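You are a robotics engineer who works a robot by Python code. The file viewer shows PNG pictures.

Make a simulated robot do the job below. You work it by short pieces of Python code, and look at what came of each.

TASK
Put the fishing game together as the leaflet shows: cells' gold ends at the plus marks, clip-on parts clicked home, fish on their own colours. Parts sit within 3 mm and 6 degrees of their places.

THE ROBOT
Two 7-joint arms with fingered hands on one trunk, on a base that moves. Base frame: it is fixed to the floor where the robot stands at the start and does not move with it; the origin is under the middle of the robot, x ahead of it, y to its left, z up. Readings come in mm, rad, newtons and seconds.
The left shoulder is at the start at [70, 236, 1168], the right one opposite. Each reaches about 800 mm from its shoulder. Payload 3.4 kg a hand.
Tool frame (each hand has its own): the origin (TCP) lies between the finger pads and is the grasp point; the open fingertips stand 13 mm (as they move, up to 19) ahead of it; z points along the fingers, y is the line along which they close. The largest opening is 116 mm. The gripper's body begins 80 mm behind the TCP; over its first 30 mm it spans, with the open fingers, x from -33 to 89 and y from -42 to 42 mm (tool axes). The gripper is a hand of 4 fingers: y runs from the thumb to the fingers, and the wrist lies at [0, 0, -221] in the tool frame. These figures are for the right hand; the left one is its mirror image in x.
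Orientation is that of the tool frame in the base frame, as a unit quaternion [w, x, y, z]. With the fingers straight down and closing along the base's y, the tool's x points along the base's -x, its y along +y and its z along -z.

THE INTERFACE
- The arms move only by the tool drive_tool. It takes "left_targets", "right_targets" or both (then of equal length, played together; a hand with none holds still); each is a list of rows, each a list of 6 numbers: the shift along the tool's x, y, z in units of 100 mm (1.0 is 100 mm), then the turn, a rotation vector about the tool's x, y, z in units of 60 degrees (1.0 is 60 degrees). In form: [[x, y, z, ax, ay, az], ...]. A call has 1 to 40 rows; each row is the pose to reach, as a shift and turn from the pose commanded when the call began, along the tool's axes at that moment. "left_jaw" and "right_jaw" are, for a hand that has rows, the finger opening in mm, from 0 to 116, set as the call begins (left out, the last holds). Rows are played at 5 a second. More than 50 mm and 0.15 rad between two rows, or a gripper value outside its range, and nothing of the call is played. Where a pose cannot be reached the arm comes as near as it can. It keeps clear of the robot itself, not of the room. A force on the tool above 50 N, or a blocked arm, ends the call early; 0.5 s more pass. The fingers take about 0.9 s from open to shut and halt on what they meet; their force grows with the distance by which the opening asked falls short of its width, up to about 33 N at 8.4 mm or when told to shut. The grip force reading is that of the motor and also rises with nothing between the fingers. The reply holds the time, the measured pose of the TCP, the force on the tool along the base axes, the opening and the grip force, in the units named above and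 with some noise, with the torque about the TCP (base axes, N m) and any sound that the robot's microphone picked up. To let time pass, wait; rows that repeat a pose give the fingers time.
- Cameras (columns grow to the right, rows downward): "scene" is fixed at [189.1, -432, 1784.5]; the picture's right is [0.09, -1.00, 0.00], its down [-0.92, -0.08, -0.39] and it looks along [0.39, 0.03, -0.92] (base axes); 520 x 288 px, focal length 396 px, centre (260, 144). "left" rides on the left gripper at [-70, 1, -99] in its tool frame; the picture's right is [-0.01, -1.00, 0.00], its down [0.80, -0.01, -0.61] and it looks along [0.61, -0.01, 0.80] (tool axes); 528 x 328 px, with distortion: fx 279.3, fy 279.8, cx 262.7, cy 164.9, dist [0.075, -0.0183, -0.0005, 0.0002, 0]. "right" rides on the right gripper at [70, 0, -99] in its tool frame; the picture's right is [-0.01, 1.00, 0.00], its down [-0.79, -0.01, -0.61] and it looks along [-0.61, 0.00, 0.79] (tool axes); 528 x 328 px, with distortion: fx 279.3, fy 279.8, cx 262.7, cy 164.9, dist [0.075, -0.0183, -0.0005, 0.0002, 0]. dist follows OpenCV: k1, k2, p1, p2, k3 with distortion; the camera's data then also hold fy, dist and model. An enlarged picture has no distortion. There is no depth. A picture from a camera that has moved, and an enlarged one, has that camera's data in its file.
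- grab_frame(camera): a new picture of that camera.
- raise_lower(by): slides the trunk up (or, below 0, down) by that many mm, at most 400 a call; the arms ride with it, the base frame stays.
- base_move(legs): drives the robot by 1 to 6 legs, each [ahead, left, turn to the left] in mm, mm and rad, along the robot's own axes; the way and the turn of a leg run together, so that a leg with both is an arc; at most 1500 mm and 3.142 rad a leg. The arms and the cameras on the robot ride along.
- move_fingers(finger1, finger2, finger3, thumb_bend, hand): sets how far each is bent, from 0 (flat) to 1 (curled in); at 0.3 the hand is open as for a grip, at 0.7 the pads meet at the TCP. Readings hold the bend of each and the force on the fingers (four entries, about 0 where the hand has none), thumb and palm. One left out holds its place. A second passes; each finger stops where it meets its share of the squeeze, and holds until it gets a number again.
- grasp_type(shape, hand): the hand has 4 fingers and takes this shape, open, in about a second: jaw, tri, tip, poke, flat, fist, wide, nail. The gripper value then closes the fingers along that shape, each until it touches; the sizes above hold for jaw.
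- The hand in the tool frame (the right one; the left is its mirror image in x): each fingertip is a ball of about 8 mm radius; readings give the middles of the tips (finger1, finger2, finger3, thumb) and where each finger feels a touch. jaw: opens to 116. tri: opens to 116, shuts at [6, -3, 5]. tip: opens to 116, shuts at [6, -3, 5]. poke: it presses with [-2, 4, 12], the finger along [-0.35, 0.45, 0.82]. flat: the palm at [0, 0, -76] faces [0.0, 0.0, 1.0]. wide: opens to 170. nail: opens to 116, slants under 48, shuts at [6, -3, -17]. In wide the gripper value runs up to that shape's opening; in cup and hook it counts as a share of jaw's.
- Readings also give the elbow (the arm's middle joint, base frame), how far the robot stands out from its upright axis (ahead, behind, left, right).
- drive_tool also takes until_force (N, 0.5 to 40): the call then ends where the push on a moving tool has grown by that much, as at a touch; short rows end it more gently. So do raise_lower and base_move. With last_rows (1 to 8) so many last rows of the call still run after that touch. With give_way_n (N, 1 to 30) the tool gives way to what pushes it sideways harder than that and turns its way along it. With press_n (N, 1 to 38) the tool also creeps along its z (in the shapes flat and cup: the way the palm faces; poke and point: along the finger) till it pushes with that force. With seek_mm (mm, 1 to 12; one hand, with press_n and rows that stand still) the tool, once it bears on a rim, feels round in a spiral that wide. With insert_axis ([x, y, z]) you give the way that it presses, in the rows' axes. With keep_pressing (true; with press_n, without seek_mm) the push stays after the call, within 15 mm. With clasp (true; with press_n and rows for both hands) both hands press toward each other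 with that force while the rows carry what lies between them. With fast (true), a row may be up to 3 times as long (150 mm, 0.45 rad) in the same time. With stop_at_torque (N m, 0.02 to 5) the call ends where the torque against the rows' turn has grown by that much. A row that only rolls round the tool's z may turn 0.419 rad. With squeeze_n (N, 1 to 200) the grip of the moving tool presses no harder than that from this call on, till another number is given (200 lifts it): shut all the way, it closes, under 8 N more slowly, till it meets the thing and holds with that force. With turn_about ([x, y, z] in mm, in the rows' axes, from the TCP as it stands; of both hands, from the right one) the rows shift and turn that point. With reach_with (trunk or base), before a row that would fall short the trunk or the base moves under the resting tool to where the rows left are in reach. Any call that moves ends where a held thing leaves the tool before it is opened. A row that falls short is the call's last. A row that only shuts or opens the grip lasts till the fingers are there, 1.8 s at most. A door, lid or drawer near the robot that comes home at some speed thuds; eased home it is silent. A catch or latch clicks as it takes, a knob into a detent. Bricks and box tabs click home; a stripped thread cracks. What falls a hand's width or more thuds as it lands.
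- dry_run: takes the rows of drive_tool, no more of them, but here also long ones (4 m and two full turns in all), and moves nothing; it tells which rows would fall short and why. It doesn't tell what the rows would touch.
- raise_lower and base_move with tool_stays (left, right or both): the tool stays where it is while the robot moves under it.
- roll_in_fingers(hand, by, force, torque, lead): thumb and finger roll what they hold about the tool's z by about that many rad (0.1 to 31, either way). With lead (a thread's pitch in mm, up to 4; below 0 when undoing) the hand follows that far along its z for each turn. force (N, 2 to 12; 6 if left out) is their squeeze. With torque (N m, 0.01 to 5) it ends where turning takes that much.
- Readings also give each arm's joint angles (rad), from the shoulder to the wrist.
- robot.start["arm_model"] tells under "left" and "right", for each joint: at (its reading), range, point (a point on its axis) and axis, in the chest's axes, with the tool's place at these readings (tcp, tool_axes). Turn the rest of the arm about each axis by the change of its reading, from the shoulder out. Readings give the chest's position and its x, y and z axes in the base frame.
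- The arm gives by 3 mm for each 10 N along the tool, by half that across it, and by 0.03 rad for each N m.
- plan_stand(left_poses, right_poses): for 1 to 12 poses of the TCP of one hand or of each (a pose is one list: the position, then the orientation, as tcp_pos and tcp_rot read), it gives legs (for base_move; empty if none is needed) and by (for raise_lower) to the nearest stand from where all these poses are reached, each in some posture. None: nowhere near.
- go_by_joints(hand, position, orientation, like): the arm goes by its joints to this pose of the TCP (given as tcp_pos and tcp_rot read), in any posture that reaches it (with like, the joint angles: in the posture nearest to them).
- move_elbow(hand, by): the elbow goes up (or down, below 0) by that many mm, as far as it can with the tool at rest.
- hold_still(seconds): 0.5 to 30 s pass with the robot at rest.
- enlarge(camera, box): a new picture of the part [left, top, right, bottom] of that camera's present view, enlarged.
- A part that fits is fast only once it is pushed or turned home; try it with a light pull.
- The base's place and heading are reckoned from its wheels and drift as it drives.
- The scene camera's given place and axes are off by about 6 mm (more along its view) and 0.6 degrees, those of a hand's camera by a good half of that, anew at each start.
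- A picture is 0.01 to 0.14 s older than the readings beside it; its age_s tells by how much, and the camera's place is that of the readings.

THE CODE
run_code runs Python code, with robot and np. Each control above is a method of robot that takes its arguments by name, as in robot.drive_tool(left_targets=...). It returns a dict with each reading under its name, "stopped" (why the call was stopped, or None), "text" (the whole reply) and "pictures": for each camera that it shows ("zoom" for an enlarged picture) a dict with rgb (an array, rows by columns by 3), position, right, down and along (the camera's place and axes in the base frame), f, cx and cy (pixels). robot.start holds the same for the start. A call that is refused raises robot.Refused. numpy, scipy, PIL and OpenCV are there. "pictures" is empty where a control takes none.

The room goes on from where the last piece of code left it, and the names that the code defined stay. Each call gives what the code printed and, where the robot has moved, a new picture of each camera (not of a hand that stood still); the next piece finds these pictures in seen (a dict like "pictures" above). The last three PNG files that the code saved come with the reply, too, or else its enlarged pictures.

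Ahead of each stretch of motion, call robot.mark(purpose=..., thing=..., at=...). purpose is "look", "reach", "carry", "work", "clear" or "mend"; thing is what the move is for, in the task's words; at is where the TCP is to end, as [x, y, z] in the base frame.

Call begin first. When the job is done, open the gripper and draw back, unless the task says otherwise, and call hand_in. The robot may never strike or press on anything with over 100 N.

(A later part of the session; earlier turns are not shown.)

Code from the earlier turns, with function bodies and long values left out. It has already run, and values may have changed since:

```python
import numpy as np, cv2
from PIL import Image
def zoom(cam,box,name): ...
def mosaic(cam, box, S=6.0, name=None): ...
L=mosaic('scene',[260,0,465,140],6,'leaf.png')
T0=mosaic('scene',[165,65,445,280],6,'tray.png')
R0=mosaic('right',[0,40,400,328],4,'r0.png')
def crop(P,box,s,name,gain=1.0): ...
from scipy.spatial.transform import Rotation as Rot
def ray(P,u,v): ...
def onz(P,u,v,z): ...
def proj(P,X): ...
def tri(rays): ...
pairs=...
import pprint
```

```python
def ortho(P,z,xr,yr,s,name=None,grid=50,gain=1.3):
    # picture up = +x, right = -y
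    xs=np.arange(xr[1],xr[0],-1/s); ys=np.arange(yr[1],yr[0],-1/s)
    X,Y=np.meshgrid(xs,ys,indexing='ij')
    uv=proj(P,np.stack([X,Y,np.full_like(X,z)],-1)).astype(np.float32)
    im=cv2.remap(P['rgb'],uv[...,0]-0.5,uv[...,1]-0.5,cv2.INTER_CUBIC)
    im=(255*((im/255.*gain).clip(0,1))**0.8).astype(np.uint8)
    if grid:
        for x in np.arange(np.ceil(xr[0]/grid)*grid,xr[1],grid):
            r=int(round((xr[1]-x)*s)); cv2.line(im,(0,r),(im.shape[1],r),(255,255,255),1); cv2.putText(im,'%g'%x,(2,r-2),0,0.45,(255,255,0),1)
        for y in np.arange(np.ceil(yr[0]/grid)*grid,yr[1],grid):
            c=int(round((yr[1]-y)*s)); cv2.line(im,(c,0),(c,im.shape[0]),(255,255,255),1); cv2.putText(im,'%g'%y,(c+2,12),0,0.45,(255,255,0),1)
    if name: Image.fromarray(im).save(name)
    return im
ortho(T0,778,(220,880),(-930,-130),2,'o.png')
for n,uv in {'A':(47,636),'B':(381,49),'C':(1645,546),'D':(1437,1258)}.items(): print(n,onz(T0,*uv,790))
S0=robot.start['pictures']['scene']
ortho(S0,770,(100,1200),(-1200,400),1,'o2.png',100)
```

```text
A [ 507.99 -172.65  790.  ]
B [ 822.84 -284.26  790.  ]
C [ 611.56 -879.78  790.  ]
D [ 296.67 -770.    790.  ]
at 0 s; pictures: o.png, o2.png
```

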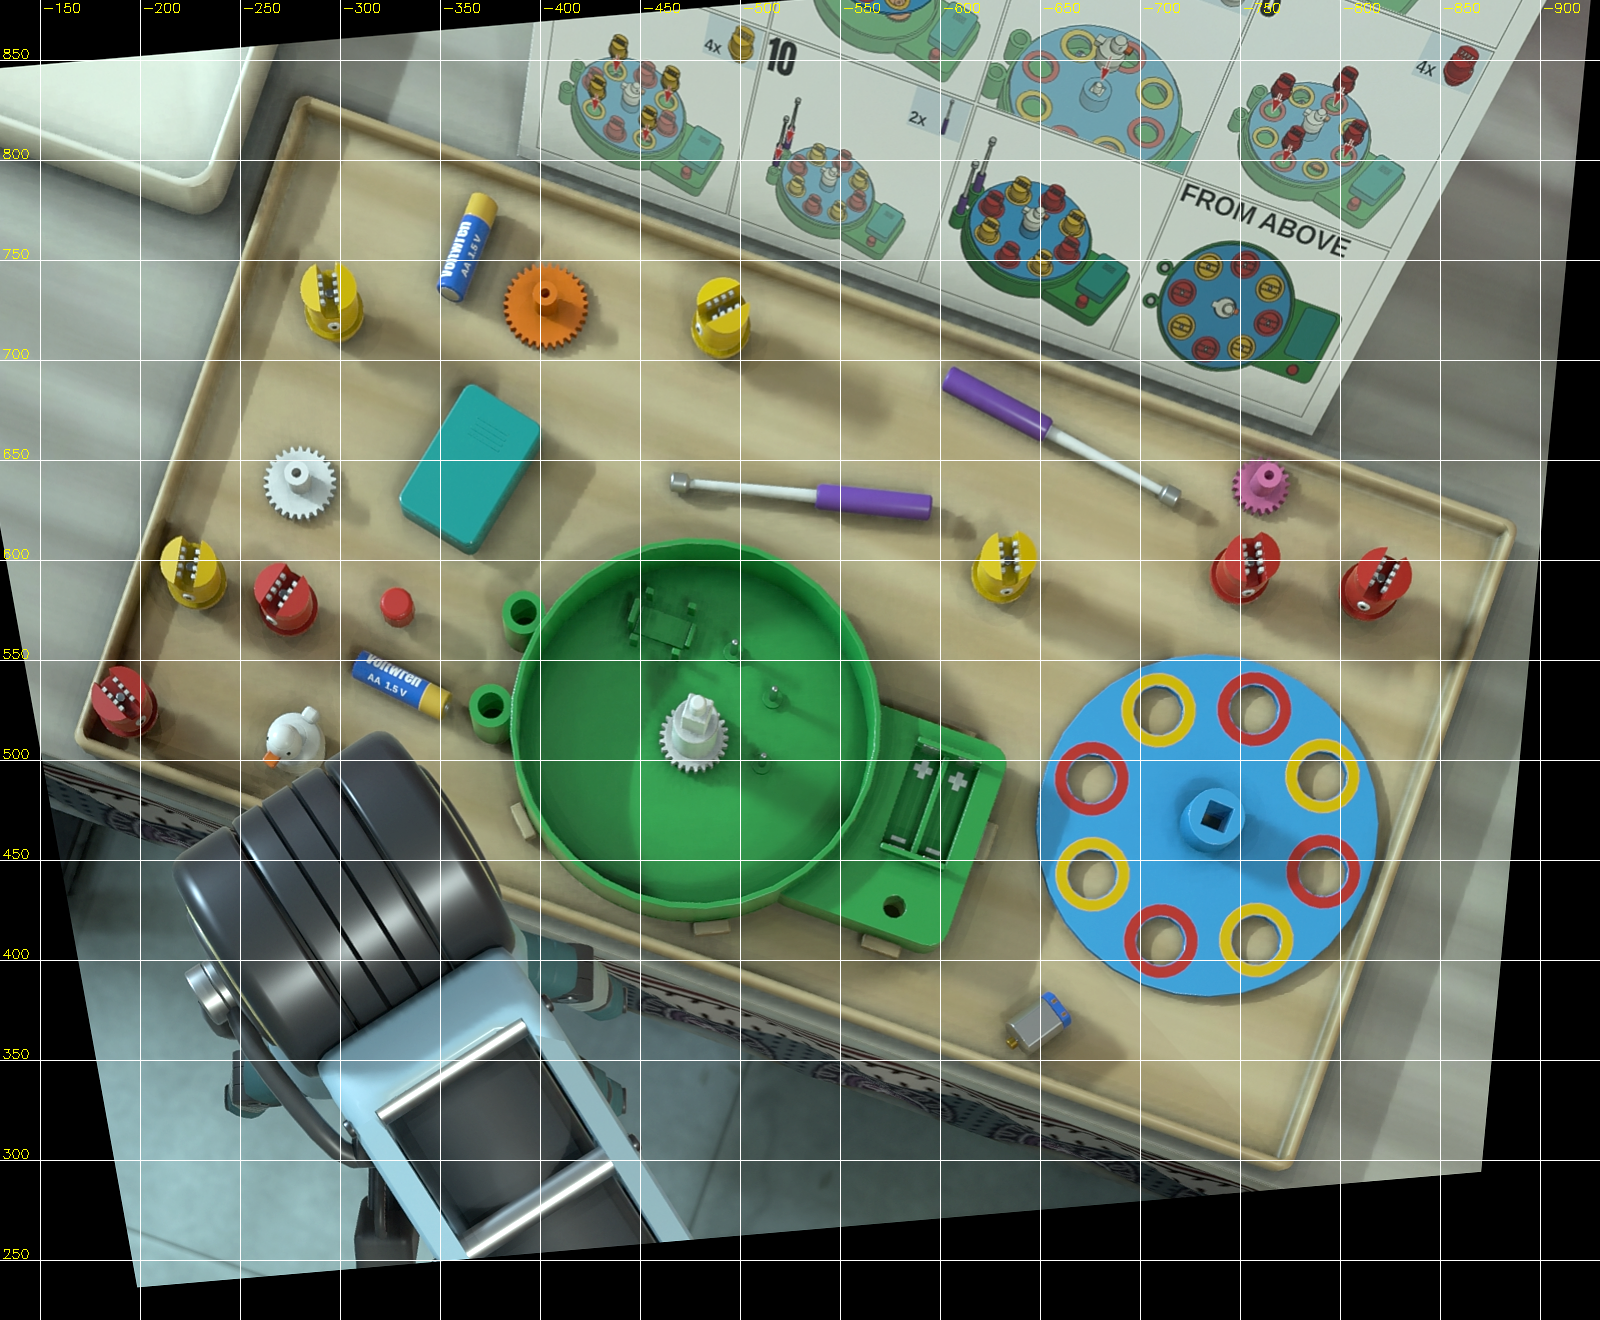

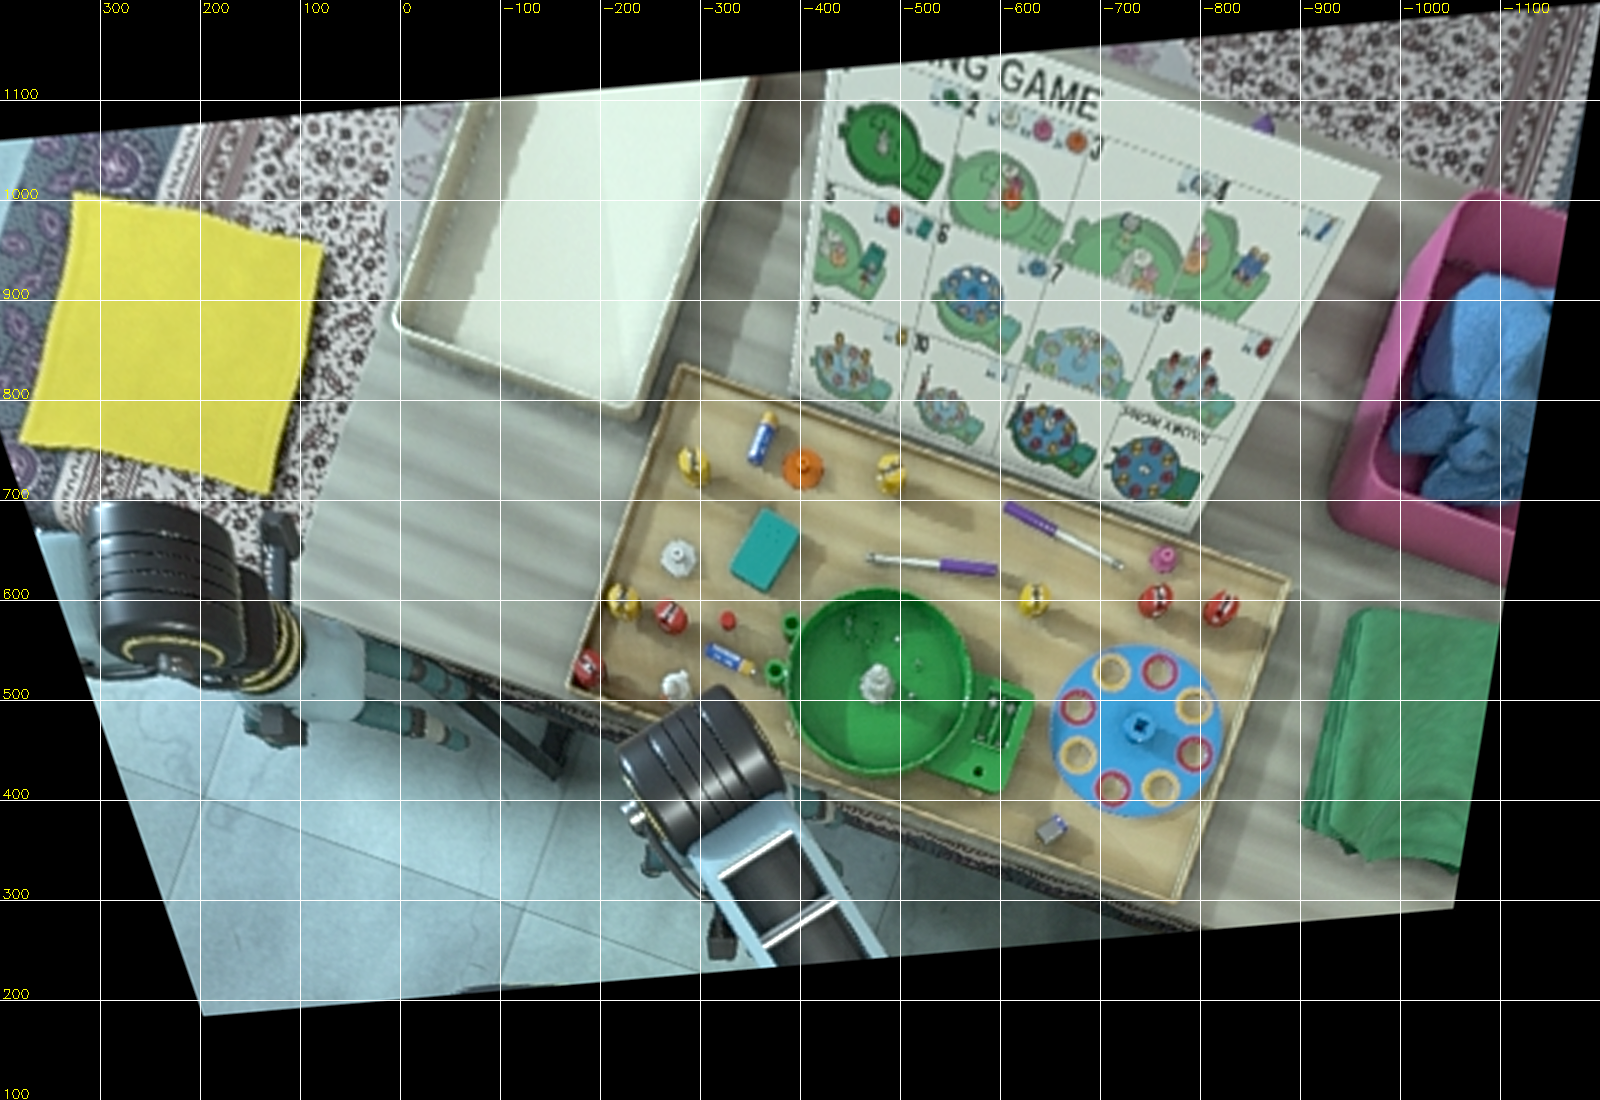

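```python
Lf=mosaic('left',[0,0,528,328],2,'lf.png')
Rf=mosaic('right',[0,0,528,328],2,'rf.png')
Sf=mosaic('scene',[0,100,300,288],4,'sf.png')
th=np.radians(-19.5); U=np.array([np.cos(th),np.sin(th),0]); V=np.array([-np.sin(th),np.cos(th),0])
def uv(X): X=np.array(X); return np.array([X@U,X@V,X[2]])
b=onz(L,850,824,772); print('leaf br',uv(b))
for z in range(800,1050,25): print(z,uv(onz(L,1185,228,z)))
```

```text
leaf br [ 891.67 -520.62  772.  ]
800 [1265.52 -575.6   800.  ]
825 [1241.57 -569.72  825.  ]
850 [1217.63 -563.84  850.  ]
875 [1193.68 -557.96  875.  ]
900 [1169.73 -552.08  900.  ]
925 [1145.78 -546.2   925.  ]
950 [1121.83 -540.33  950.  ]
975 [1097.89 -534.45  975.  ]
1000 [1073.94 -528.57 1000.  ]
1025 [1049.99 -522.69 1025.  ]
at 0 s; pictures: lf.png, rf.png, sf.png
```

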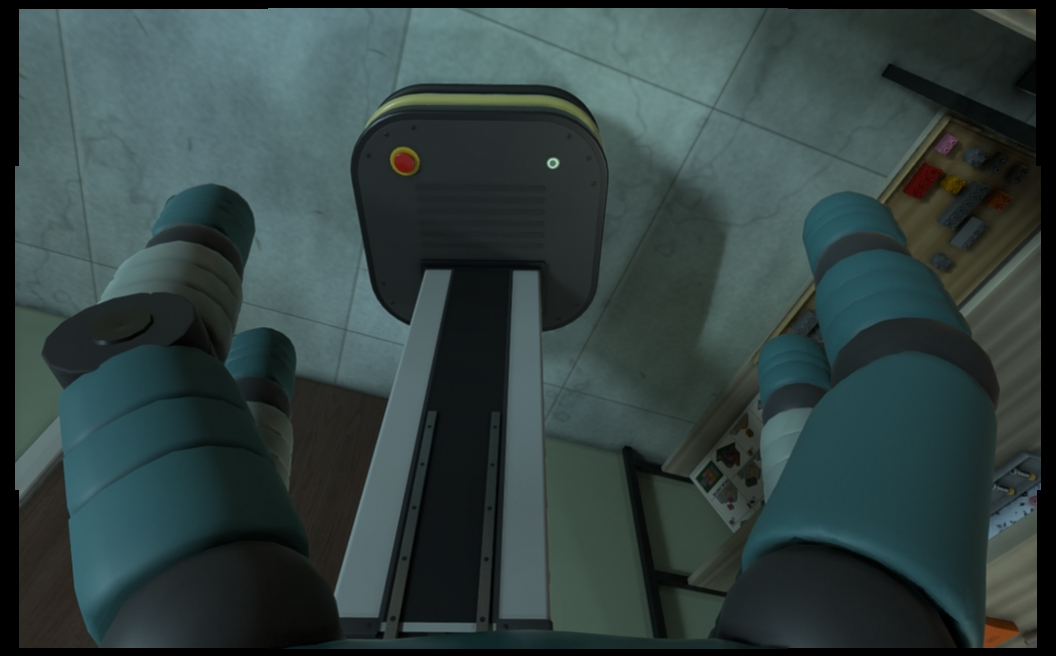

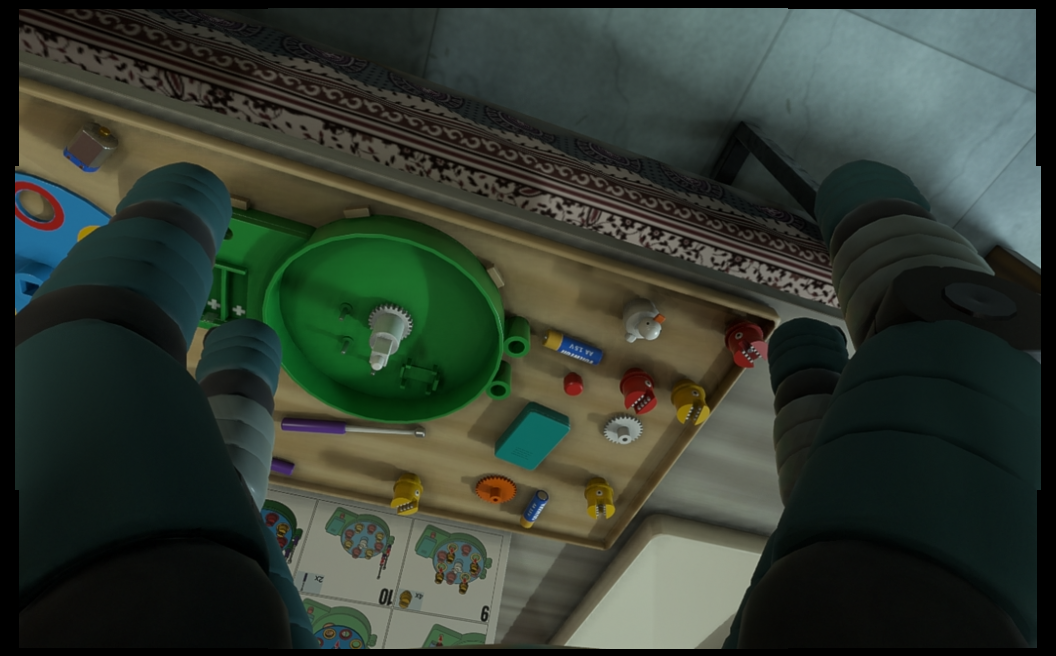

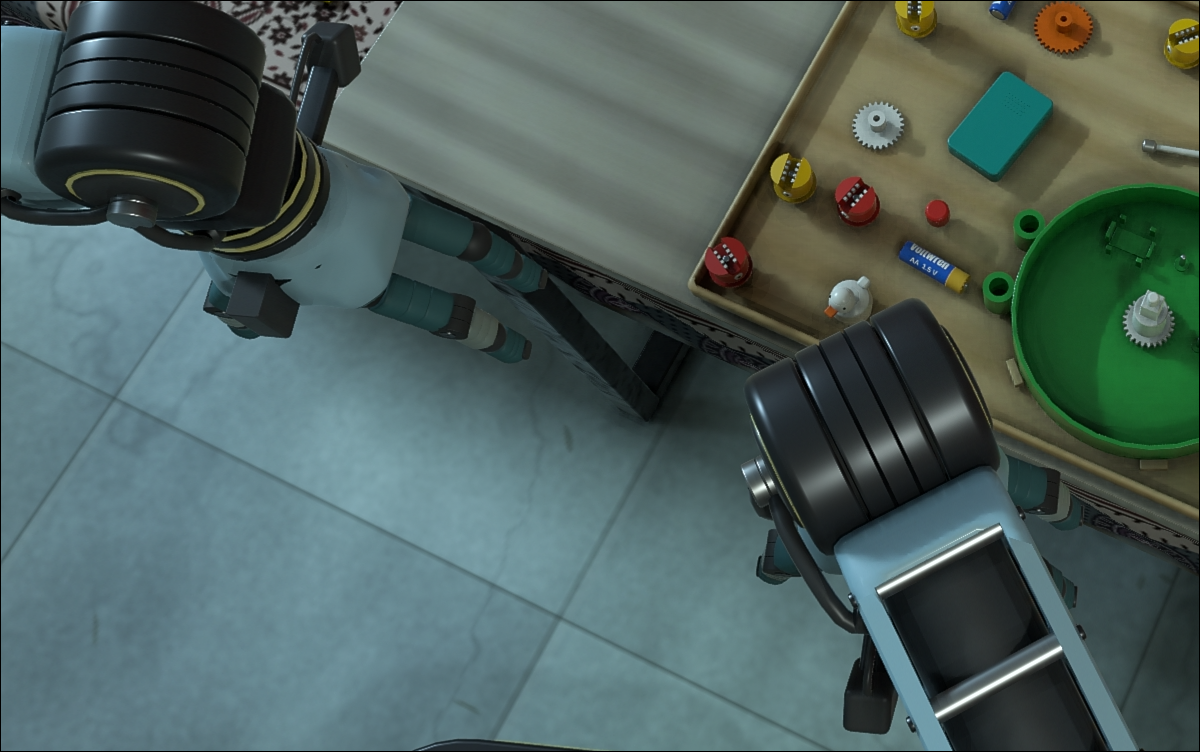

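```python
print('leg',uv(onz(Sf,648,420,0)),uv(onz(Rf,742,122,0)),uv(onz(Sf,660,398,0)))
print('leg top', [ (z,uv(onz(Sf,530,290,z))) for z in (200,400,500)])
for z in (0,100,200,250,300): print(z,onz(Lf,480,85,z),onz(Lf,480,107,z),onz(Lf,352,170,z),onz(Lf,607,170,z),onz(Lf,480,265,z))
print('table edge',uv(onz(Sf,400,180,770)),uv(onz(Sf,690,318,770)))
print('cloth bottom',[(z,uv(onz(Rf,600,140,z))) for z in (500,550,600,650,700)])
AM=robot.start['arm_model']
def fk(hand,q,full=False):
    m=AM[hand]; R=np.eye(3); t=np.zeros(3); pts=[];axs=[]
    for i in range(7):
        a=np.array(m['axis'][i]);a/=np.linalg.norm(a);p=np.array(m['point'][i])
        pts.append(R@p+t);axs.append(R@a)
        Ri=Rot.from_rotvec(a*(q[i]-m['at'][i])).as_matrix()
        t=R@(p-Ri@p)+t; R=R@Ri
    P=R@np.array(m['tcp'])+t; RR=R@np.array(m['tool_axes']).T
    return (P,RR,np.array(pts),np.array(axs)) if full else (P,RR)
print(fk('right',robot.start['right_joint angles'],True))
```

```text
leg [541.73 250.03   0.  ] [529.49 268.55   0.  ] [570.01 250.37   0.  ]
leg top [(200, array([587.32, 366.6 , 200.  ])), (400, array([553.89, 276.89, 400.  ])), (500, array([537.17, 232.04, 500.  ]))]
0 [194.02   6.99   0.  ] [153.13   8.64   0.  ] [ 22.24 283.92   0.  ] [  27.45 -254.11    0.  ] [-207.02   23.1     0.  ]
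100 [218.56  -0.54 100.  ] [181.25   0.95 100.  ] [ 61.83 252.11 100.  ] [  66.59 -238.76  100.  ] [-147.33   14.15  100.  ]
200 [243.09  -8.08 200.  ] [209.37  -6.73 200.  ] [101.42 220.3  200.  ] [ 105.72 -223.41  200.  ] [-87.64   5.2  200.  ]
250 [255.36 -11.85 250.  ] [223.43 -10.57 250.  ] [121.22 204.39 250.  ] [ 125.29 -215.73  250.  ] [-57.8    0.73 250.  ]
300 [267.62 -15.62 300.  ] [237.49 -14.41 300.  ] [141.01 188.48 300.  ] [ 144.86 -208.06  300.  ] [-27.95  -3.75 300.  ]
table edge [523.81 235.54 770.  ] [519.39   2.9  770.  ]
cloth bottom [(500, array([ 521.08, -106.14,  500.  ])), (550, array([ 507.61, -117.97,  550.  ])), (600, array([ 494.14, -129.8 ,  600.  ])), (650, array([ 480.67, -141.63,  650.  ])), (700, array([ 467.2 , -153.46,  700.  ]))]
(array([ 304.75, -356.78, -112.41]), array([[-1., -0.,  0.],
       [-0.,  1., -0.],
       [-0., -0., -1.]]), array([[  67.6 , -167.2 ,    0.5 ],
       [  67.6 , -234.1 ,    0.6 ],
       [  50.41, -312.31,   18.65],
       [  37.21, -498.43,   70.01],
       [ 131.74, -468.3 ,   89.98],
       [ 303.85, -355.96,  108.99],
       [ 304.1 , -356.22,   53.99]]), array([[ 0.  , -1.  ,  0.  ],
       [-0.72, -0.  , -0.69],
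       [-0.21, -0.95,  0.22],
       [-0.28,  0.27,  0.92],
       [ 0.83,  0.54,  0.09],
       [-0.55,  0.84, -0.01],
       [ 0.  , -0.  , -1.  ]]))
at 0 s; pictures: none, as the robot has not moved
```

```python
from scipy.optimize import least_squares
def q2R(q): return Rot.from_quat([q[1],q[2],q[3],q[0]]).as_matrix()
def R2q(R):
    x,y,z,w=Rot.from_matrix(R).as_quat(); return [float(w),float(x),float(y),float(z)]
def Rz(d): return Rot.from_euler('z',d,degrees=True).as_matrix()
RD=np.array([[-1,0,0],[0,1,0],[0,0,-1.]])
def Rdown(yaw,pitch=0,roll=0):
    # yaw: heading (deg, base frame) in which the right camera looks; pitch>0 swings the fingers toward that heading
    return Rz(yaw)@Rot.from_euler('y',-pitch,degrees=True).as_matrix()@Rot.from_euler('x',roll,degrees=True).as_matrix()@RD
def ik(hand,P,R,chest,Rc,q0):
    Pl=Rc.T@(P-chest); Rl=Rc.T@R
    lo,hi=np.array(AM[hand]['range']).T
    def res(q):
        p,r,pts,_=fk(hand,q,True)
        return np.r_[(p-Pl),200*Rot.from_matrix(r@Rl.T).as_rotvec(),0.3*(q-q0)]
    s=least_squares(res,np.clip(q0,lo+.02,hi-.02),bounds=(lo+.01,hi-.01))
    return s.x,np.linalg.norm(s.fun[:6]),fk(hand,s.x,True)[2][3]
parts={'white':(637,-280,790),'pink':(636,-761,790),'orange':(727,-403,790),'motor':(366,-648,787),'batA':(538,-330,785),'batB':(755,-363,785),
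'knob':(575,-328,788),'cover':(642,-365,786),'disc':(468,-735,795),'duck':(507,-278,795),'rf1':(525,-196,800),'rf2':(576,-274,800),'rf3':(591,-749,800),'rf4':(583,-814,800),
'yf1':(722,-297,800),'yf2':(590,-228,800),'yf3':(716,-490,800),'yf4':(591,-631,800),'hub':(512,-476,830),'hole':(423,-574,800)}
for su,sv in [(315,-64),(330,-74)]:
    ch=su*U+sv*V+np.array([0,0,1168]); print(su,sv,ch)
    for k,p in parts.items():
        q,e,el=ik('right',np.array(p,float),Rdown(-19.5),ch,Rz(-19.5),np.array([0.6,0.8,-0.2,1.6,-0.8,1.2,1.2]))
        print(k,uv(p),q,round(e,1),el)
```

```text
315 -64 [ 275.57 -165.48 1168.  ]
white [693.93 -51.3  790.  ] [ 0.74  0.21 -1.19  1.69 -2.37  1.76  2.8 ] 0.0 [ 259.72 -265.43 -193.61]
pink [ 853.55 -505.05  790.  ] [ 0.91  0.83 -0.9   0.97 -2.01  1.45  1.59] 0.0 [ 238.31 -420.16 -108.24]
orange [ 819.82 -137.21  790.  ] [ 0.93  0.3  -1.12  1.32 -2.22  1.61  2.44] 0.0 [ 290.29 -289.7  -150.82]
motor [ 561.31 -488.66  787.  ] [ 0.25  1.92 -1.09  2.23 -1.81  0.73  2.1 ] 0.0 [  62.72 -499.62   71.91]
batA [ 617.3  -131.48  785.  ] [ 0.44  0.5  -1.07  2.13 -2.49  1.84  2.81] 0.0 [ 187.38 -343.43 -221.45]
batB [832.87 -90.15 785.  ] [ 1.    0.13 -1.2   1.1  -2.19  1.55  2.44] 0.0 [ 305.22 -243.25 -137.47]
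knob [ 651.51 -117.25  788.  ] [ 0.55  0.44 -1.09  2.   -2.43  1.82  2.78] 0.0 [ 214.03 -327.11 -212.74]
cover [ 727.02 -129.76  786.  ] [ 0.7   0.41 -1.07  1.74 -2.33  1.73  2.63] 0.0 [ 246.82 -320.36 -189.26]
disc [ 686.5  -536.62  795.  ] [ 0.17  1.52 -0.6   1.75 -1.71  1.15  1.8 ] 0.0 [  96.1  -506.35  -25.37]
duck [570.72 -92.81 795.  ] [ 0.42  0.39 -1.19  2.19 -2.57  1.93  2.95] 0.0 [ 185.04 -313.38 -235.05]
rf1 [560.31  -9.51 800.  ] [ 0.42  0.08 -1.25  1.96 -2.67  1.99  2.99] 0.0 [ 189.37 -228.26 -245.87]
rf2 [634.42 -66.01 800.  ] [ 0.61  0.29 -1.19  1.95 -2.43  1.86  2.91] 0.0 [ 232.08 -286.32 -213.47]
rf3 [ 807.12 -508.76  800.  ] [ 0.7   1.   -0.76  1.29 -1.98  1.49  1.69] 0.0 [ 189.68 -454.35 -109.84]
rf4 [ 821.28 -572.7   800.  ] [ 0.85  0.96 -0.83  0.96 -1.96  1.45  1.45] 0.0 [ 211.8  -445.95  -99.07]
yf1 [779.73 -38.96 800.  ] [ 0.96  0.08 -1.22  1.29 -2.23  1.64  2.64] 0.0 [ 298.39 -230.42 -148.83]
yf2 [632.27 -17.98 800.  ] [ 0.68  0.14 -1.26  1.81 -2.43  1.84  2.97] 0.0 [ 247.42 -244.47 -207.16]
yf3 [ 838.5  -222.89  800.  ] [ 0.91  0.48 -1.03  1.36 -2.17  1.61  2.28] 0.0 [ 277.18 -338.46 -143.61]
yf4 [ 767.73 -397.53  800.  ] [ 0.55  0.99 -0.72  1.7  -2.06  1.55  2.06] 0.0 [ 172.88 -452.99 -128.28]
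hub [ 641.52 -277.79  830.  ] [ 0.33  1.   -0.7   2.32 -2.17  1.72  2.56] 0.0 [ 141.46 -454.14 -146.82]
hole [ 590.34 -399.88  800.  ] [ 0.17  1.7  -0.82  2.36 -1.97  1.04  2.41] 0.0 [  84.57 -508.03   17.39]
330 -74 [ 286.37 -179.91 1168.  ]
white [693.93 -51.3  790.  ] [ 0.72  0.19 -1.21  1.71 -2.39  1.78  2.84] 0.0 [ 256.29 -259.53 -197.79]
pink [ 853.55 -505.05  790.  ] [ 0.83  0.88 -0.85  1.11 -2.01  1.47  1.66] 0.0 [ 221.79 -431.13 -113.47]
orange [ 819.82 -137.21  790.  ] [ 0.9   0.3  -1.12  1.38 -2.24  1.63  2.48] 0.0 [ 286.05 -289.94 -156.79]
motor [ 561.31 -488.66  787.  ] [ 0.28  1.94 -1.15  2.29 -1.88  0.71  2.16] 0.0 [  57.66 -498.17   76.6 ]
batA [ 617.3  -131.48  785.  ] [ 0.42  0.47 -1.1   2.15 -2.52  1.86  2.84] 0.0 [ 183.64 -336.7  -226.59]
batB [832.87 -90.15 785.  ] [ 0.98  0.13 -1.2   1.17 -2.21  1.57  2.49] 0.0 [ 301.4  -244.24 -143.78]
knob [ 651.51 -117.25  788.  ] [ 0.53  0.41 -1.11  2.02 -2.46  1.84  2.82] 0.0 [ 210.52 -320.97 -217.66]
cover [ 727.02 -129.76  786.  ] [ 0.68  0.4  -1.09  1.78 -2.35  1.75  2.68] 0.0 [ 243.1  -316.74 -194.28]
disc [ 686.5  -536.62  795.  ] [ 0.16  1.59 -0.66  1.83 -1.68  1.09  1.85] 0.0 [  91.93 -507.88   -7.14]
duck [570.72 -92.81 795.  ] [ 0.4   0.36 -1.22  2.19 -2.6   1.94  2.99] 0.0 [ 181.3  -304.57 -239.63]
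rf1 [560.31  -9.51 800.  ] [ 0.38  0.04 -1.26  1.96 -2.73  2.    2.99] 1.8 [ 177.16 -218.65 -251.12]
rf2 [634.42 -66.01 800.  ] [ 0.6   0.26 -1.21  1.96 -2.46  1.88  2.95] 0.0 [ 228.78 -278.65 -217.68]
rf3 [ 807.12 -508.76  800.  ] [ 0.63  1.05 -0.72  1.4  -1.98  1.49  1.75] 0.0 [ 175.72 -461.56 -109.75]
rf4 [ 821.28 -572.7   800.  ] [ 0.75  1.02 -0.77  1.11 -1.95  1.46  1.52] 0.0 [ 192.76 -456.59 -101.58]
yf1 [779.73 -38.96 800.  ] [ 0.94  0.07 -1.23  1.33 -2.25  1.65  2.68] 0.0 [ 295.15 -227.61 -153.64]
yf2 [632.27 -17.98 800.  ] [ 0.64  0.1  -1.27  1.82 -2.46  1.87  2.99] 0.0 [ 240.08 -234.81 -213.54]
yf3 [ 838.5  -222.89  800.  ] [ 0.87  0.49 -1.03  1.44 -2.19  1.64  2.33] 0.0 [ 271.66 -340.8  -149.68]
yf4 [ 767.73 -397.53  800.  ] [ 0.5   1.01 -0.7   1.78 -2.06  1.56  2.11] 0.0 [ 164.18 -456.81 -128.55]
hub [ 641.52 -277.79  830.  ] [ 0.3   0.99 -0.71  2.37 -2.2   1.74  2.61] 0.0 [ 138.14 -452.1  -151.41]
hole [ 590.34 -399.88  800.  ] [ 0.18  1.71 -0.86  2.42 -2.02  1.02  2.47] 0.0 [  82.83 -507.84   21.64]
at 0 s; pictures: none, as the robot has not moved
```

```python
tgt=308*U-57*V
a=th; Vm=np.array([[np.sin(a)/a,-(1-np.cos(a))/a],[(1-np.cos(a))/a,np.sin(a)/a]])
leg=np.linalg.solve(Vm,tgt[:2]); print(tgt,leg)
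robot.mark(purpose='reach',thing='white gear',at=[462.,-595.,1053.])
r=robot.base_move(legs=[[float(leg[0]),float(leg[1]),float(a)]])
print(r['text'])
```

```text
[ 271.31 -156.54    0.  ] [ 295.32 -108.86]
t: 3.0
left_tcp_pos: [618.3, -368.0, 1042.4]
left_tcp_rot: [-0.001, 0.173, 0.985, 0.001]
left_wrist_force: [0.5, 0.0, 0.3]
left_ft_torque: [-0.03, -0.01, -0.02]
left_gripper_width: 115.7
left_grasp_force: 0.1
left_shape: jaw
left_bend: [0.3, 0.3, 0.3, 0.3]
left_finger forces: [0.0, 0.0, 0.1, 0.1, 0.0, 0.0]
left_fingertips: [[-18.6, 66.3, 4.5], [19.5, 65.9, 5.1], [18.4, -66.5, 4.8], [-19.7, -65.4, 4.9]]
left_joint angles: [1.733, 0.033, -1.442, 1.471, -1.421, 1.719, -0.11]
left_elbow: [661.4, -66.8, 1216.1]
right_tcp_pos: [433.1, -600.1, 1053.3]
right_tcp_rot: [0.0, 0.172, 0.985, 0.002]
right_wrist_force: [-0.5, 0.6, 0.0]
right_ft_torque: [0.03, 0.0, 0.0]
right_gripper_width: 115.9
right_grasp_force: 0.1
right_shape: jaw
right_bend: [0.3, 0.3, 0.3, 0.3]
right_finger forces: [0.1, 0.0, 0.0, 0.0, 0.0, 0.1]
right_fingertips: [[19.3, 65.7, 4.8], [-18.4, 65.7, 4.7], [-18.9, -66.2, 4.9], [18.6, -65.9, 4.4]]
right_joint angles: [0.763, 1.878, -0.45, 2.307, -1.182, 1.662, 2.147]
right_elbow: [133.1, -641.6, 1236.2]
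trunk travel left (down, up): [-675.0, 265.0]
robot x, y, heading: [265.3, -155.6, -0.351]
stands out: [499.0, 263.0, 291.0, 575.0]
chest position: [268.0, -157.2, 1167.4]
chest axes: [[0.9402, -0.3405, -0.0016], [0.3405, 0.9402, 0.0014], [0.001, -0.0019, 1.0]]
at 3 s; pictures: scene, right, left
```

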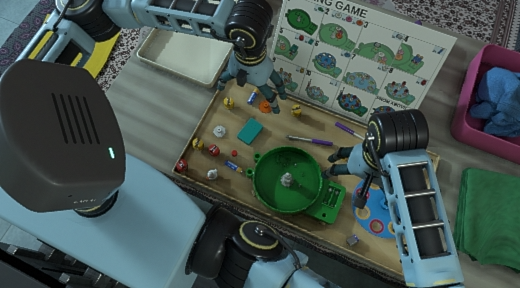

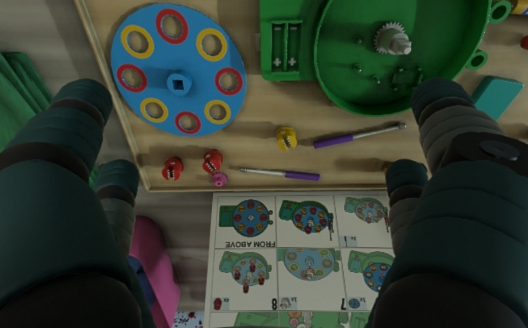

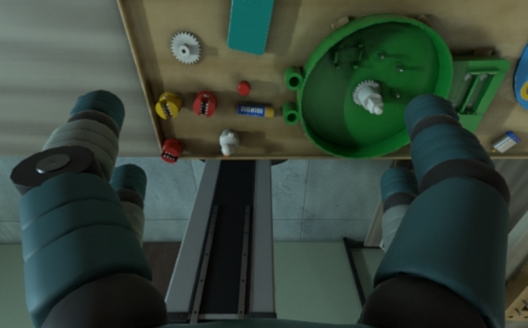

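```python
g=[robot.grab_frame(camera='right') for i in range(6)]
print(g[0].keys()); print(g[0]['text'])
for x in g:
    p=x['pictures']['right']; print(p['position'],np.round(p['along'],5).tolist(),x.get('right_tcp_pos'),x.get('right_tcp_rot'),x.get('t'))
print(r['right_tcp_pos'],r['right_tcp_rot'])
R1=mosaic('right',[90,0,520,200],4,'r1.png')
L1=mosaic('left',[140,0,528,170],4.5,'lf1.png')
```

```text
dict_keys(['stopped', 'text', 'taken', 'pictures'])
taken
[ 366.9 -575.3 1151.6] [0.5687, -0.2091, -0.7956] None None None
[ 366.9 -575.3 1151.6] [0.5687, -0.2091, -0.7956] None None None
[ 366.9 -575.3 1151.6] [0.5687, -0.2091, -0.7956] None None None
[ 366.9 -575.3 1151.6] [0.5687, -0.2091, -0.7956] None None None
[ 366.9 -575.3 1151.6] [0.5687, -0.2091, -0.7956] None None None
[ 366.9 -575.3 1151.6] [0.5687, -0.2091, -0.7956] None None None
[433.1, -600.1, 1053.3] [0.0, 0.172, 0.985, 0.002]
at 3 s; pictures: r1.png, lf1.png
```

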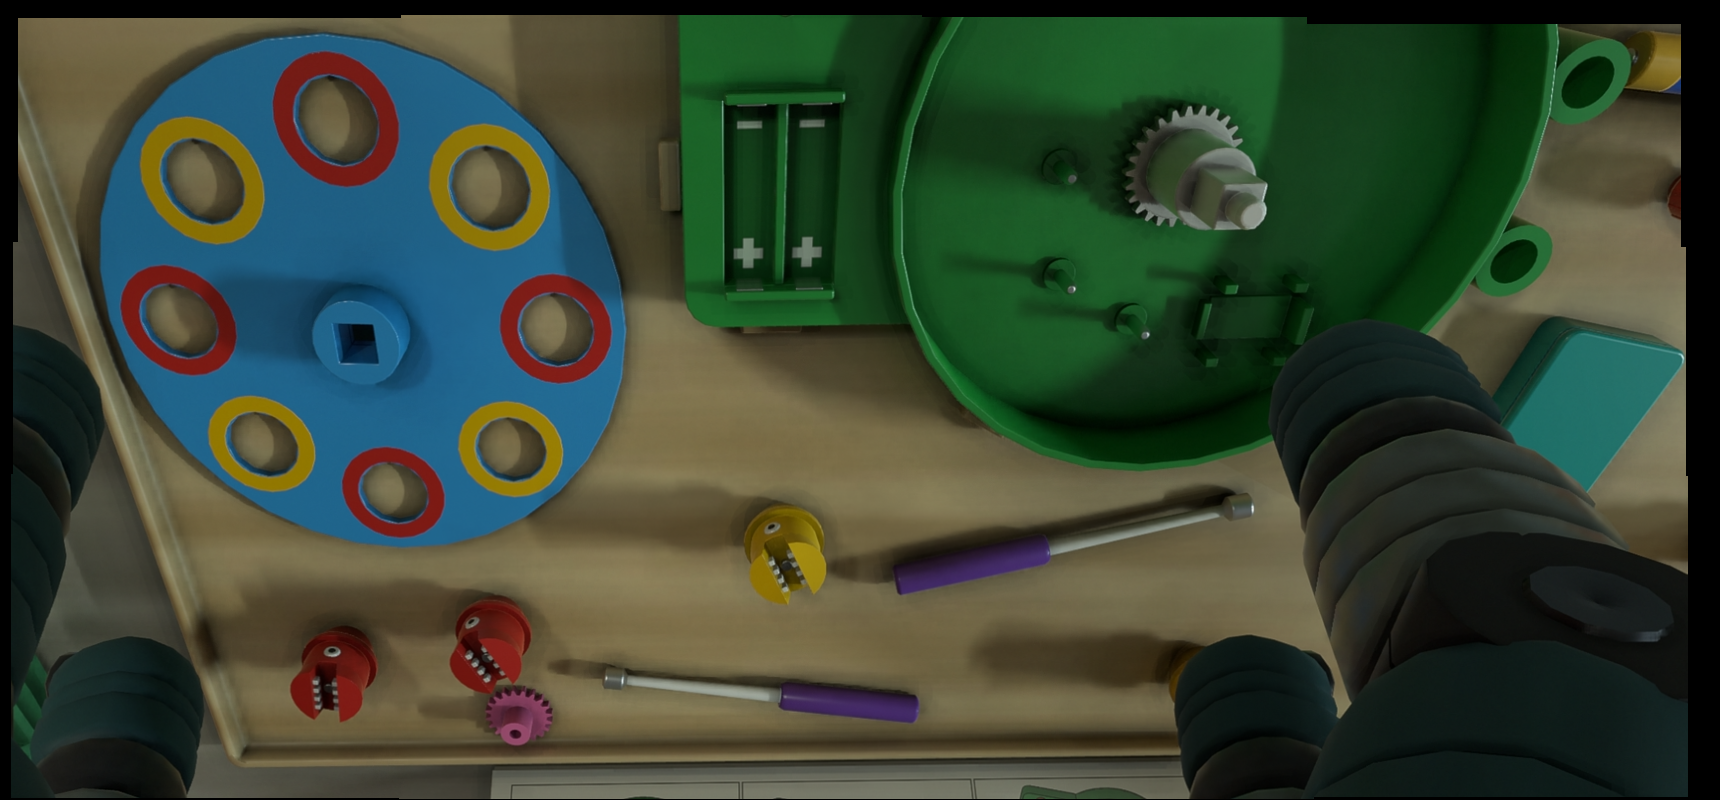

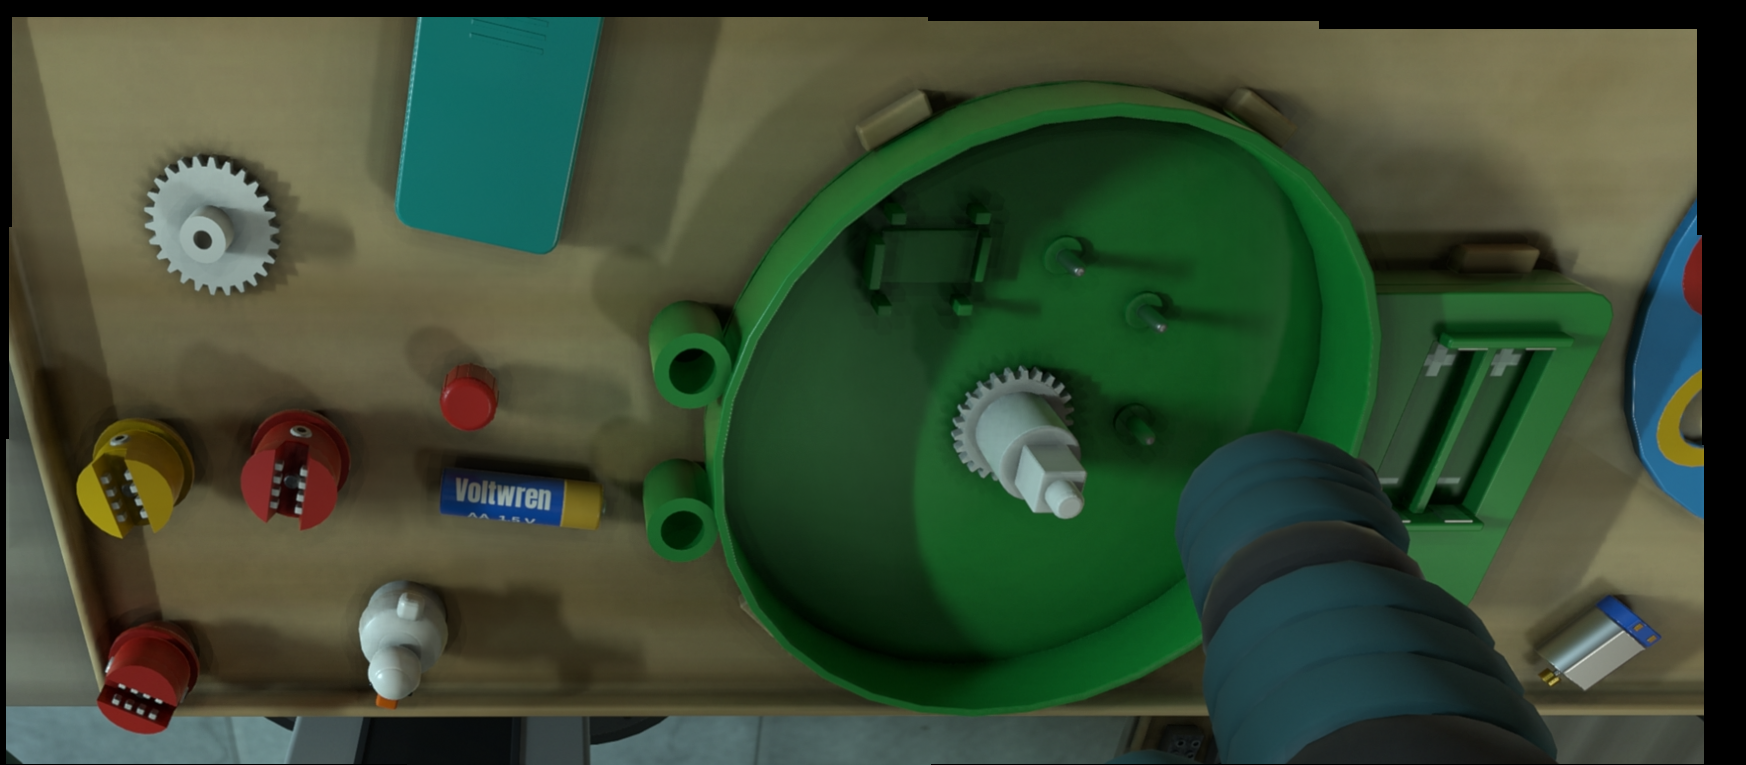

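```python
robot.mark(purpose='reach',thing='white gear',at=[634.,-278.,800.])
r=robot.grasp_type(shape='tip',hand='right')
print(r['text'])
```

```text
t: 3.9
left_tcp_pos: [619.1, -368.3, 1042.9]
left_tcp_rot: [-0.001, 0.173, 0.985, 0.001]
left_wrist_force: [0.0, -0.1, -0.6]
left_ft_torque: [0.01, 0.0, 0.01]
left_gripper_width: 115.7
left_grasp_force: 0.0
left_shape: jaw
left_bend: [0.3, 0.3, 0.3, 0.3]
left_finger forces: [0.1, 0.0, 0.0, 0.0, 0.0, 0.0]
left_fingertips: [[-18.6, 66.3, 4.5], [19.5, 65.9, 5.1], [18.4, -66.5, 4.8], [-19.7, -65.4, 4.9]]
left_joint angles: [1.733, 0.033, -1.442, 1.471, -1.421, 1.719, -0.112]
left_elbow: [661.4, -66.8, 1216.1]
right_tcp_pos: [434.0, -600.2, 1053.2]
right_tcp_rot: [0.0, 0.172, 0.985, 0.002]
right_wrist_force: [-0.4, 0.0, 0.6]
right_ft_torque: [0.01, 0.02, 0.02]
right_gripper_width: 115.9
right_grasp_force: 0.1
right_shape: tip
right_bend: [0.3, 0.3, 0.3, 0.3]
right_finger forces: [0.0, 0.1, 0.0, 0.0, 0.0, 0.1]
right_fingertips: [[19.3, 65.7, 4.8], [-18.4, 65.7, 4.7], [-18.9, -66.2, 4.9], [18.6, -65.9, 4.4]]
right_joint angles: [0.761, 1.878, -0.45, 2.306, -1.182, 1.663, 2.145]
right_elbow: [133.1, -641.6, 1236.2]
trunk travel left (down, up): [-675.0, 265.0]
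robot x, y, heading: [265.3, -155.6, -0.351]
stands out: [499.0, 263.0, 290.0, 576.0]
chest position: [268.4, -157.7, 1167.4]
chest axes: [[0.9402, -0.3405, -0.0021], [0.3405, 0.9402, 0.0017], [0.0014, -0.0023, 1.0]]
at 4 s; pictures: scene
```

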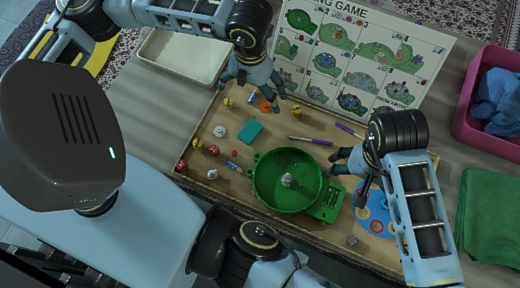

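```python
from scipy.spatial.transform import Slerp
ST=dict(r)
def upd(r):
    global ST
    for k,v in r.items():
        if k not in('pictures',): ST[k]=v
    return r
# nominal camera-in-tool (from start readings)
def camR(p):
    M=np.array([p['right'],p['down'],p['along']],float).T
    u_,_,vt=np.linalg.svd(M); return u_@vt
CT={}
for h,P_ in (('right',R1),('left',L1)):
    Rs=[];ts=[]
    for rd,p in ((robot.start,robot.start['pictures'][h]),):
        Rt=q2R(rd[h+'_tcp_rot']); Rs.append(Rt.T@camR(p)); ts.append(Rt.T@(p['position']-np.array(rd[h+'_tcp_pos'])))
    CT[h]=(Rs[0],ts[0]); print(h,np.round(Rs[0].T,4).tolist(),ts[0])
def pose(h='right'): return np.array(ST[h+'_tcp_pos'],float),q2R(ST[h+'_tcp_rot'])
def W(u,v,z): return u*U+v*V+np.array([0,0,z])
def dense(P0,R0,wps,blend=30,rotspan=None):
    # wps: list of (P,R); rounded corners; rotation slerped between waypoints
    Ps=[np.array(P0,float)]+[np.array(w[0],float) for w in wps]; Rs=[R0]+[w[1] for w in wps]
    n=len(Ps)-1; seg=[np.linalg.norm(Ps[i+1]-Ps[i]) for i in range(n)]
    ts=np.linspace(0,n,n*200+1)
    X=np.array([Ps[min(int(t),n-1)]+(t-min(int(t),n-1))*(Ps[min(int(t),n-1)+1]-Ps[min(int(t),n-1)]) for t in ts])
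    for i in range(1,n):
        b=blend[i-1] if hasattr(blend,'__len__') else blend
        a0=min(0.5 if i>1 else 0.8,b/max(seg[i-1],1e-6)); a1=min(0.5 if i<n-1 else 0.8,b/max(seg[i],1e-6))
        if a0<=0 or a1<=0: continue
        A=Ps[i]+a0*(Ps[i-1]-Ps[i]); B=Ps[i]+a1*(Ps[i+1]-Ps[i])
        m=(ts>=i-a0)&(ts<=i+a1); t=ts[m]; s=np.where(t<i,0.5*(t-(i-a0))/a0,0.5+0.5*(t-i)/a1)[:,None]
        X[m]=(1-s)**2*A+2*s*(1-s)*Ps[i]+s**2*B
    Q=Slerp(np.arange(n+1),Rot.from_matrix(np.array(Rs)))(ts)
    return X,Q
def path(h,wps,step=40,astep=0.135,blend=30,n=None,start=None):
    P0,R0=start or pose(h)
    X,Q=dense(P0,R0,wps,blend)
    d=np.maximum(np.linalg.norm(np.diff(X,axis=0),axis=1)/step,(Q[:-1].inv()*Q[1:]).magnitude()/astep)
    c=np.r_[0,np.cumsum(d)+1e-9*np.arange(1,len(d)+1)]; tot=c[-1]
    if n is None: n=int(np.ceil(tot+1.6)) if tot>0.6 else 2
    w=np.ones(n)
    if n>=5: w[0]=0.5; w[-2]=0.7; w[-1]=0.3
    elif n>=2: w[0]=0.7; w[-1]=0.5
    s=np.cumsum(w)/w.sum()*tot
    idx=np.clip(np.searchsorted(c,s),0,len(c)-1); idx[-1]=len(c)-1
    return [(X[i],Q[i].as_matrix()) for i in idx]
def rows(h,poses,start=None):
    P0,R0=start or pose(h)
    return [[float(x) for x in np.r_[R0.T@(P-P0)/100,Rot.from_matrix(R0.T@R).as_rotvec()/np.radians(60)]] for P,R in poses]
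def brief(r,h='right'):
    P,R=pose(h)
    e=Rot.from_matrix(R@RD.T).as_euler('ZYX',degrees=True)
    print('t',r['t'],'stop',r['stopped'],'P',P,'yaw/pitch/roll',np.array([e[0],-e[1],e[2]]),'F',r[h+'_wrist_force'],'w',r[h+'_gripper_width'],'gf',r[h+'_grasp_force'])
    print('  q',r[h+'_joint angles'],'el',r[h+'_elbow'],'tips',r[h+'_fingertips'],'ff',r[h+'_finger forces'])
    known=('t:','left_','right_','trunk travel','robot x','stands out','chest ')
    for l in r['text'].split('\n'):
        if not l.startswith(known) or 'touch' in l: print('  >>',l)
zt=W(0,-0.5,-0.866); xt=W(0,-0.866,0.5); RL=np.array([xt,np.cross(zt,xt),zt]).T
PL=W(640,170,955)
pl=path('left',[(PL,RL)]); n=len(pl)+1
pl=path('left',[(PL,RL)],n=n)
PR=np.array([615,-290,905.]); RR=Rdown(40)
pr=path('right',[(np.array([520,-440,1010.]),Rdown(10)),(PR,RR)],n=n,blend=150)
print(n,[round(np.linalg.norm(a[0]-b[0])) for a,b in zip(pl,pr)])
d=robot.dry_run(left_targets=rows('left',pl),right_targets=rows('right',pr)); print(d)
```

```text
right [[-0.0068, 1.0, -0.0028], [-0.795, -0.0071, -0.6066], [-0.6066, -0.0019, 0.795]] [ 70.19  -0.14 -96.82]
left [[-0.0092, -1.0, -0.001], [0.7955, -0.0067, -0.6059], [0.6059, -0.0064, 0.7955]] [-69.9    1.1  -97.84]
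15 [293, 286, 280, 272, 266, 260, 255, 252, 247, 245, 244, 244, 246, 246, 246]
{'stopped': None, 'text': 'every row is in reach\nleft fingertips at the last pose, as now bent (base frame): [[602.0, -17.0, 941.0], [591.0, -48.0, 960.0], [715.0, -92.0, 960.0], [726.0, -61.0, 941.0]]\nright fingertips at the last pose, as now bent (base frame): [[558.0, -251.0, 900.0], [587.0, -227.0, 900.0], [672.0, -328.0, 900.0], [643.0, -352.0, 900.0]]', 'every row is in reach': '', 'left fingertips at the last pose, as now bent (base frame)': [[602.0, -17.0, 941.0], [591.0, -48.0, 960.0], [715.0, -92.0, 960.0], [726.0, -61.0, 941.0]], 'right fingertips at the last pose, as now bent (base frame)': [[558.0, -251.0, 900.0], [587.0, -227.0, 900.0], [672.0, -328.0, 900.0], [643.0, -352.0, 900.0]], 'pictures': {}}
at 4 s; pictures: scene
```

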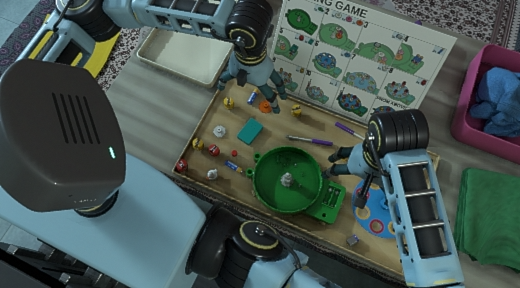

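```python
robot.mark(purpose='reach',thing='white gear',at=PR.tolist())
r=upd(robot.drive_tool(left_targets=rows('left',pl),right_targets=rows('right',pr),right_jaw=32))
brief(r); brief(r,'left')
for h in ('right','left'):
    p=r['pictures'][h]; P,R=pose(h); print(h,R.T@(p['position']-P),Rot.from_matrix((R.T@camR(p)).T@CT[h][0]).as_rotvec()*1000)
```

```text
t 8.2 stop None P [ 616.2 -289.7  903.4] yaw/pitch/roll [39.99 -0.15 -0.07] F [-0.5, -0.4, -0.7] w 30.6 gf 0.1
  q [1.332, 0.367, -1.47, 1.908, -1.778, 1.658, 2.047] el [473.2, -556.0, 1107.2] tips [[18.8, 24.5, 5.1], [-19.5, 23.9, 4.8], [-19.8, -24.3, 5.2], [18.5, -24.4, 5.0]] ff [0.1, 0.0, 0.1, 0.1, 0.1, 0.0]
  >> left joints allow a turn about the tool's z of: [3.491, -2.269]
  >> right joints allow a turn about the tool's z of: [1.047, -5.061]
t 8.2 stop None P [657.9 -51.8 956.5] yaw/pitch/roll [ 70.37 -30.23  -0.24] F [0.2, 0.0, -0.7] w 115.7 gf 0.0
  q [1.311, 1.653, -1.391, 2.335, -1.182, 1.175, 0.588] el [513.0, 298.8, 1172.2] tips [[-18.6, 66.3, 4.5], [19.5, 65.9, 5.1], [18.4, -66.5, 4.8], [-19.7, -65.4, 4.9]] ff [0.0, 0.1, 0.0, 0.0, 0.0, 0.0]
  >> left joints allow a turn about the tool's z of: [3.491, -2.269]
  >> right joints allow a turn about the tool's z of: [1.047, -5.061]
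Traceback (most recent call last):
  File "code14", line 5, in <module>
    p=r['pictures'][h]; P,R=pose(h); print(h,R.T@(p['position']-P),Rot.from_matrix((R.T@camR(p)).T@CT[h][0]).as_rotvec()*1000)
      ~~~~~~~~~~~~~^^^
KeyError: 'right'
at 8 s; pictures: scene, right, left
```

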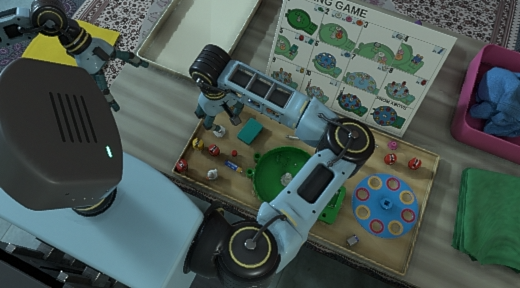

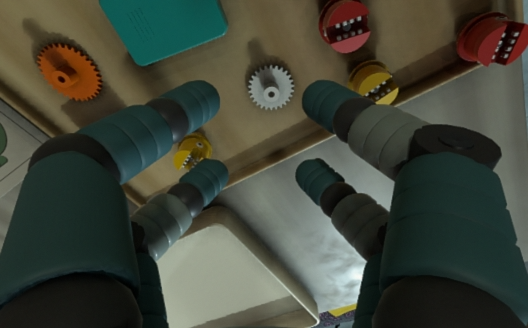

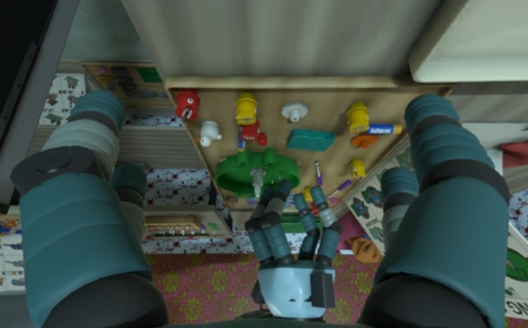

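```python
print(r['pictures'].keys(), seen.keys())
for h in ('right','left'):
    p=seen[h]; P,R=pose(h); print(h,R.T@(p['position']-P),Rot.from_matrix((R.T@camR(p)).T@CT[h][0]).as_rotvec()*1000)
R2=mosaic('right',[20,0,528,230],3.5,'r2.png')
L2=mosaic('left',[160,70,420,280],6,'lf2.png')
```

```text
dict_keys([]) dict_keys(['scene', 'right', 'left'])
right [ 70.43   1.18 -99.12] [-0.44  3.76  0.6 ]
left [-71.36   0.31 -98.64] [0.83 1.71 1.49]
at 8 s; pictures: r2.png, lf2.png
```

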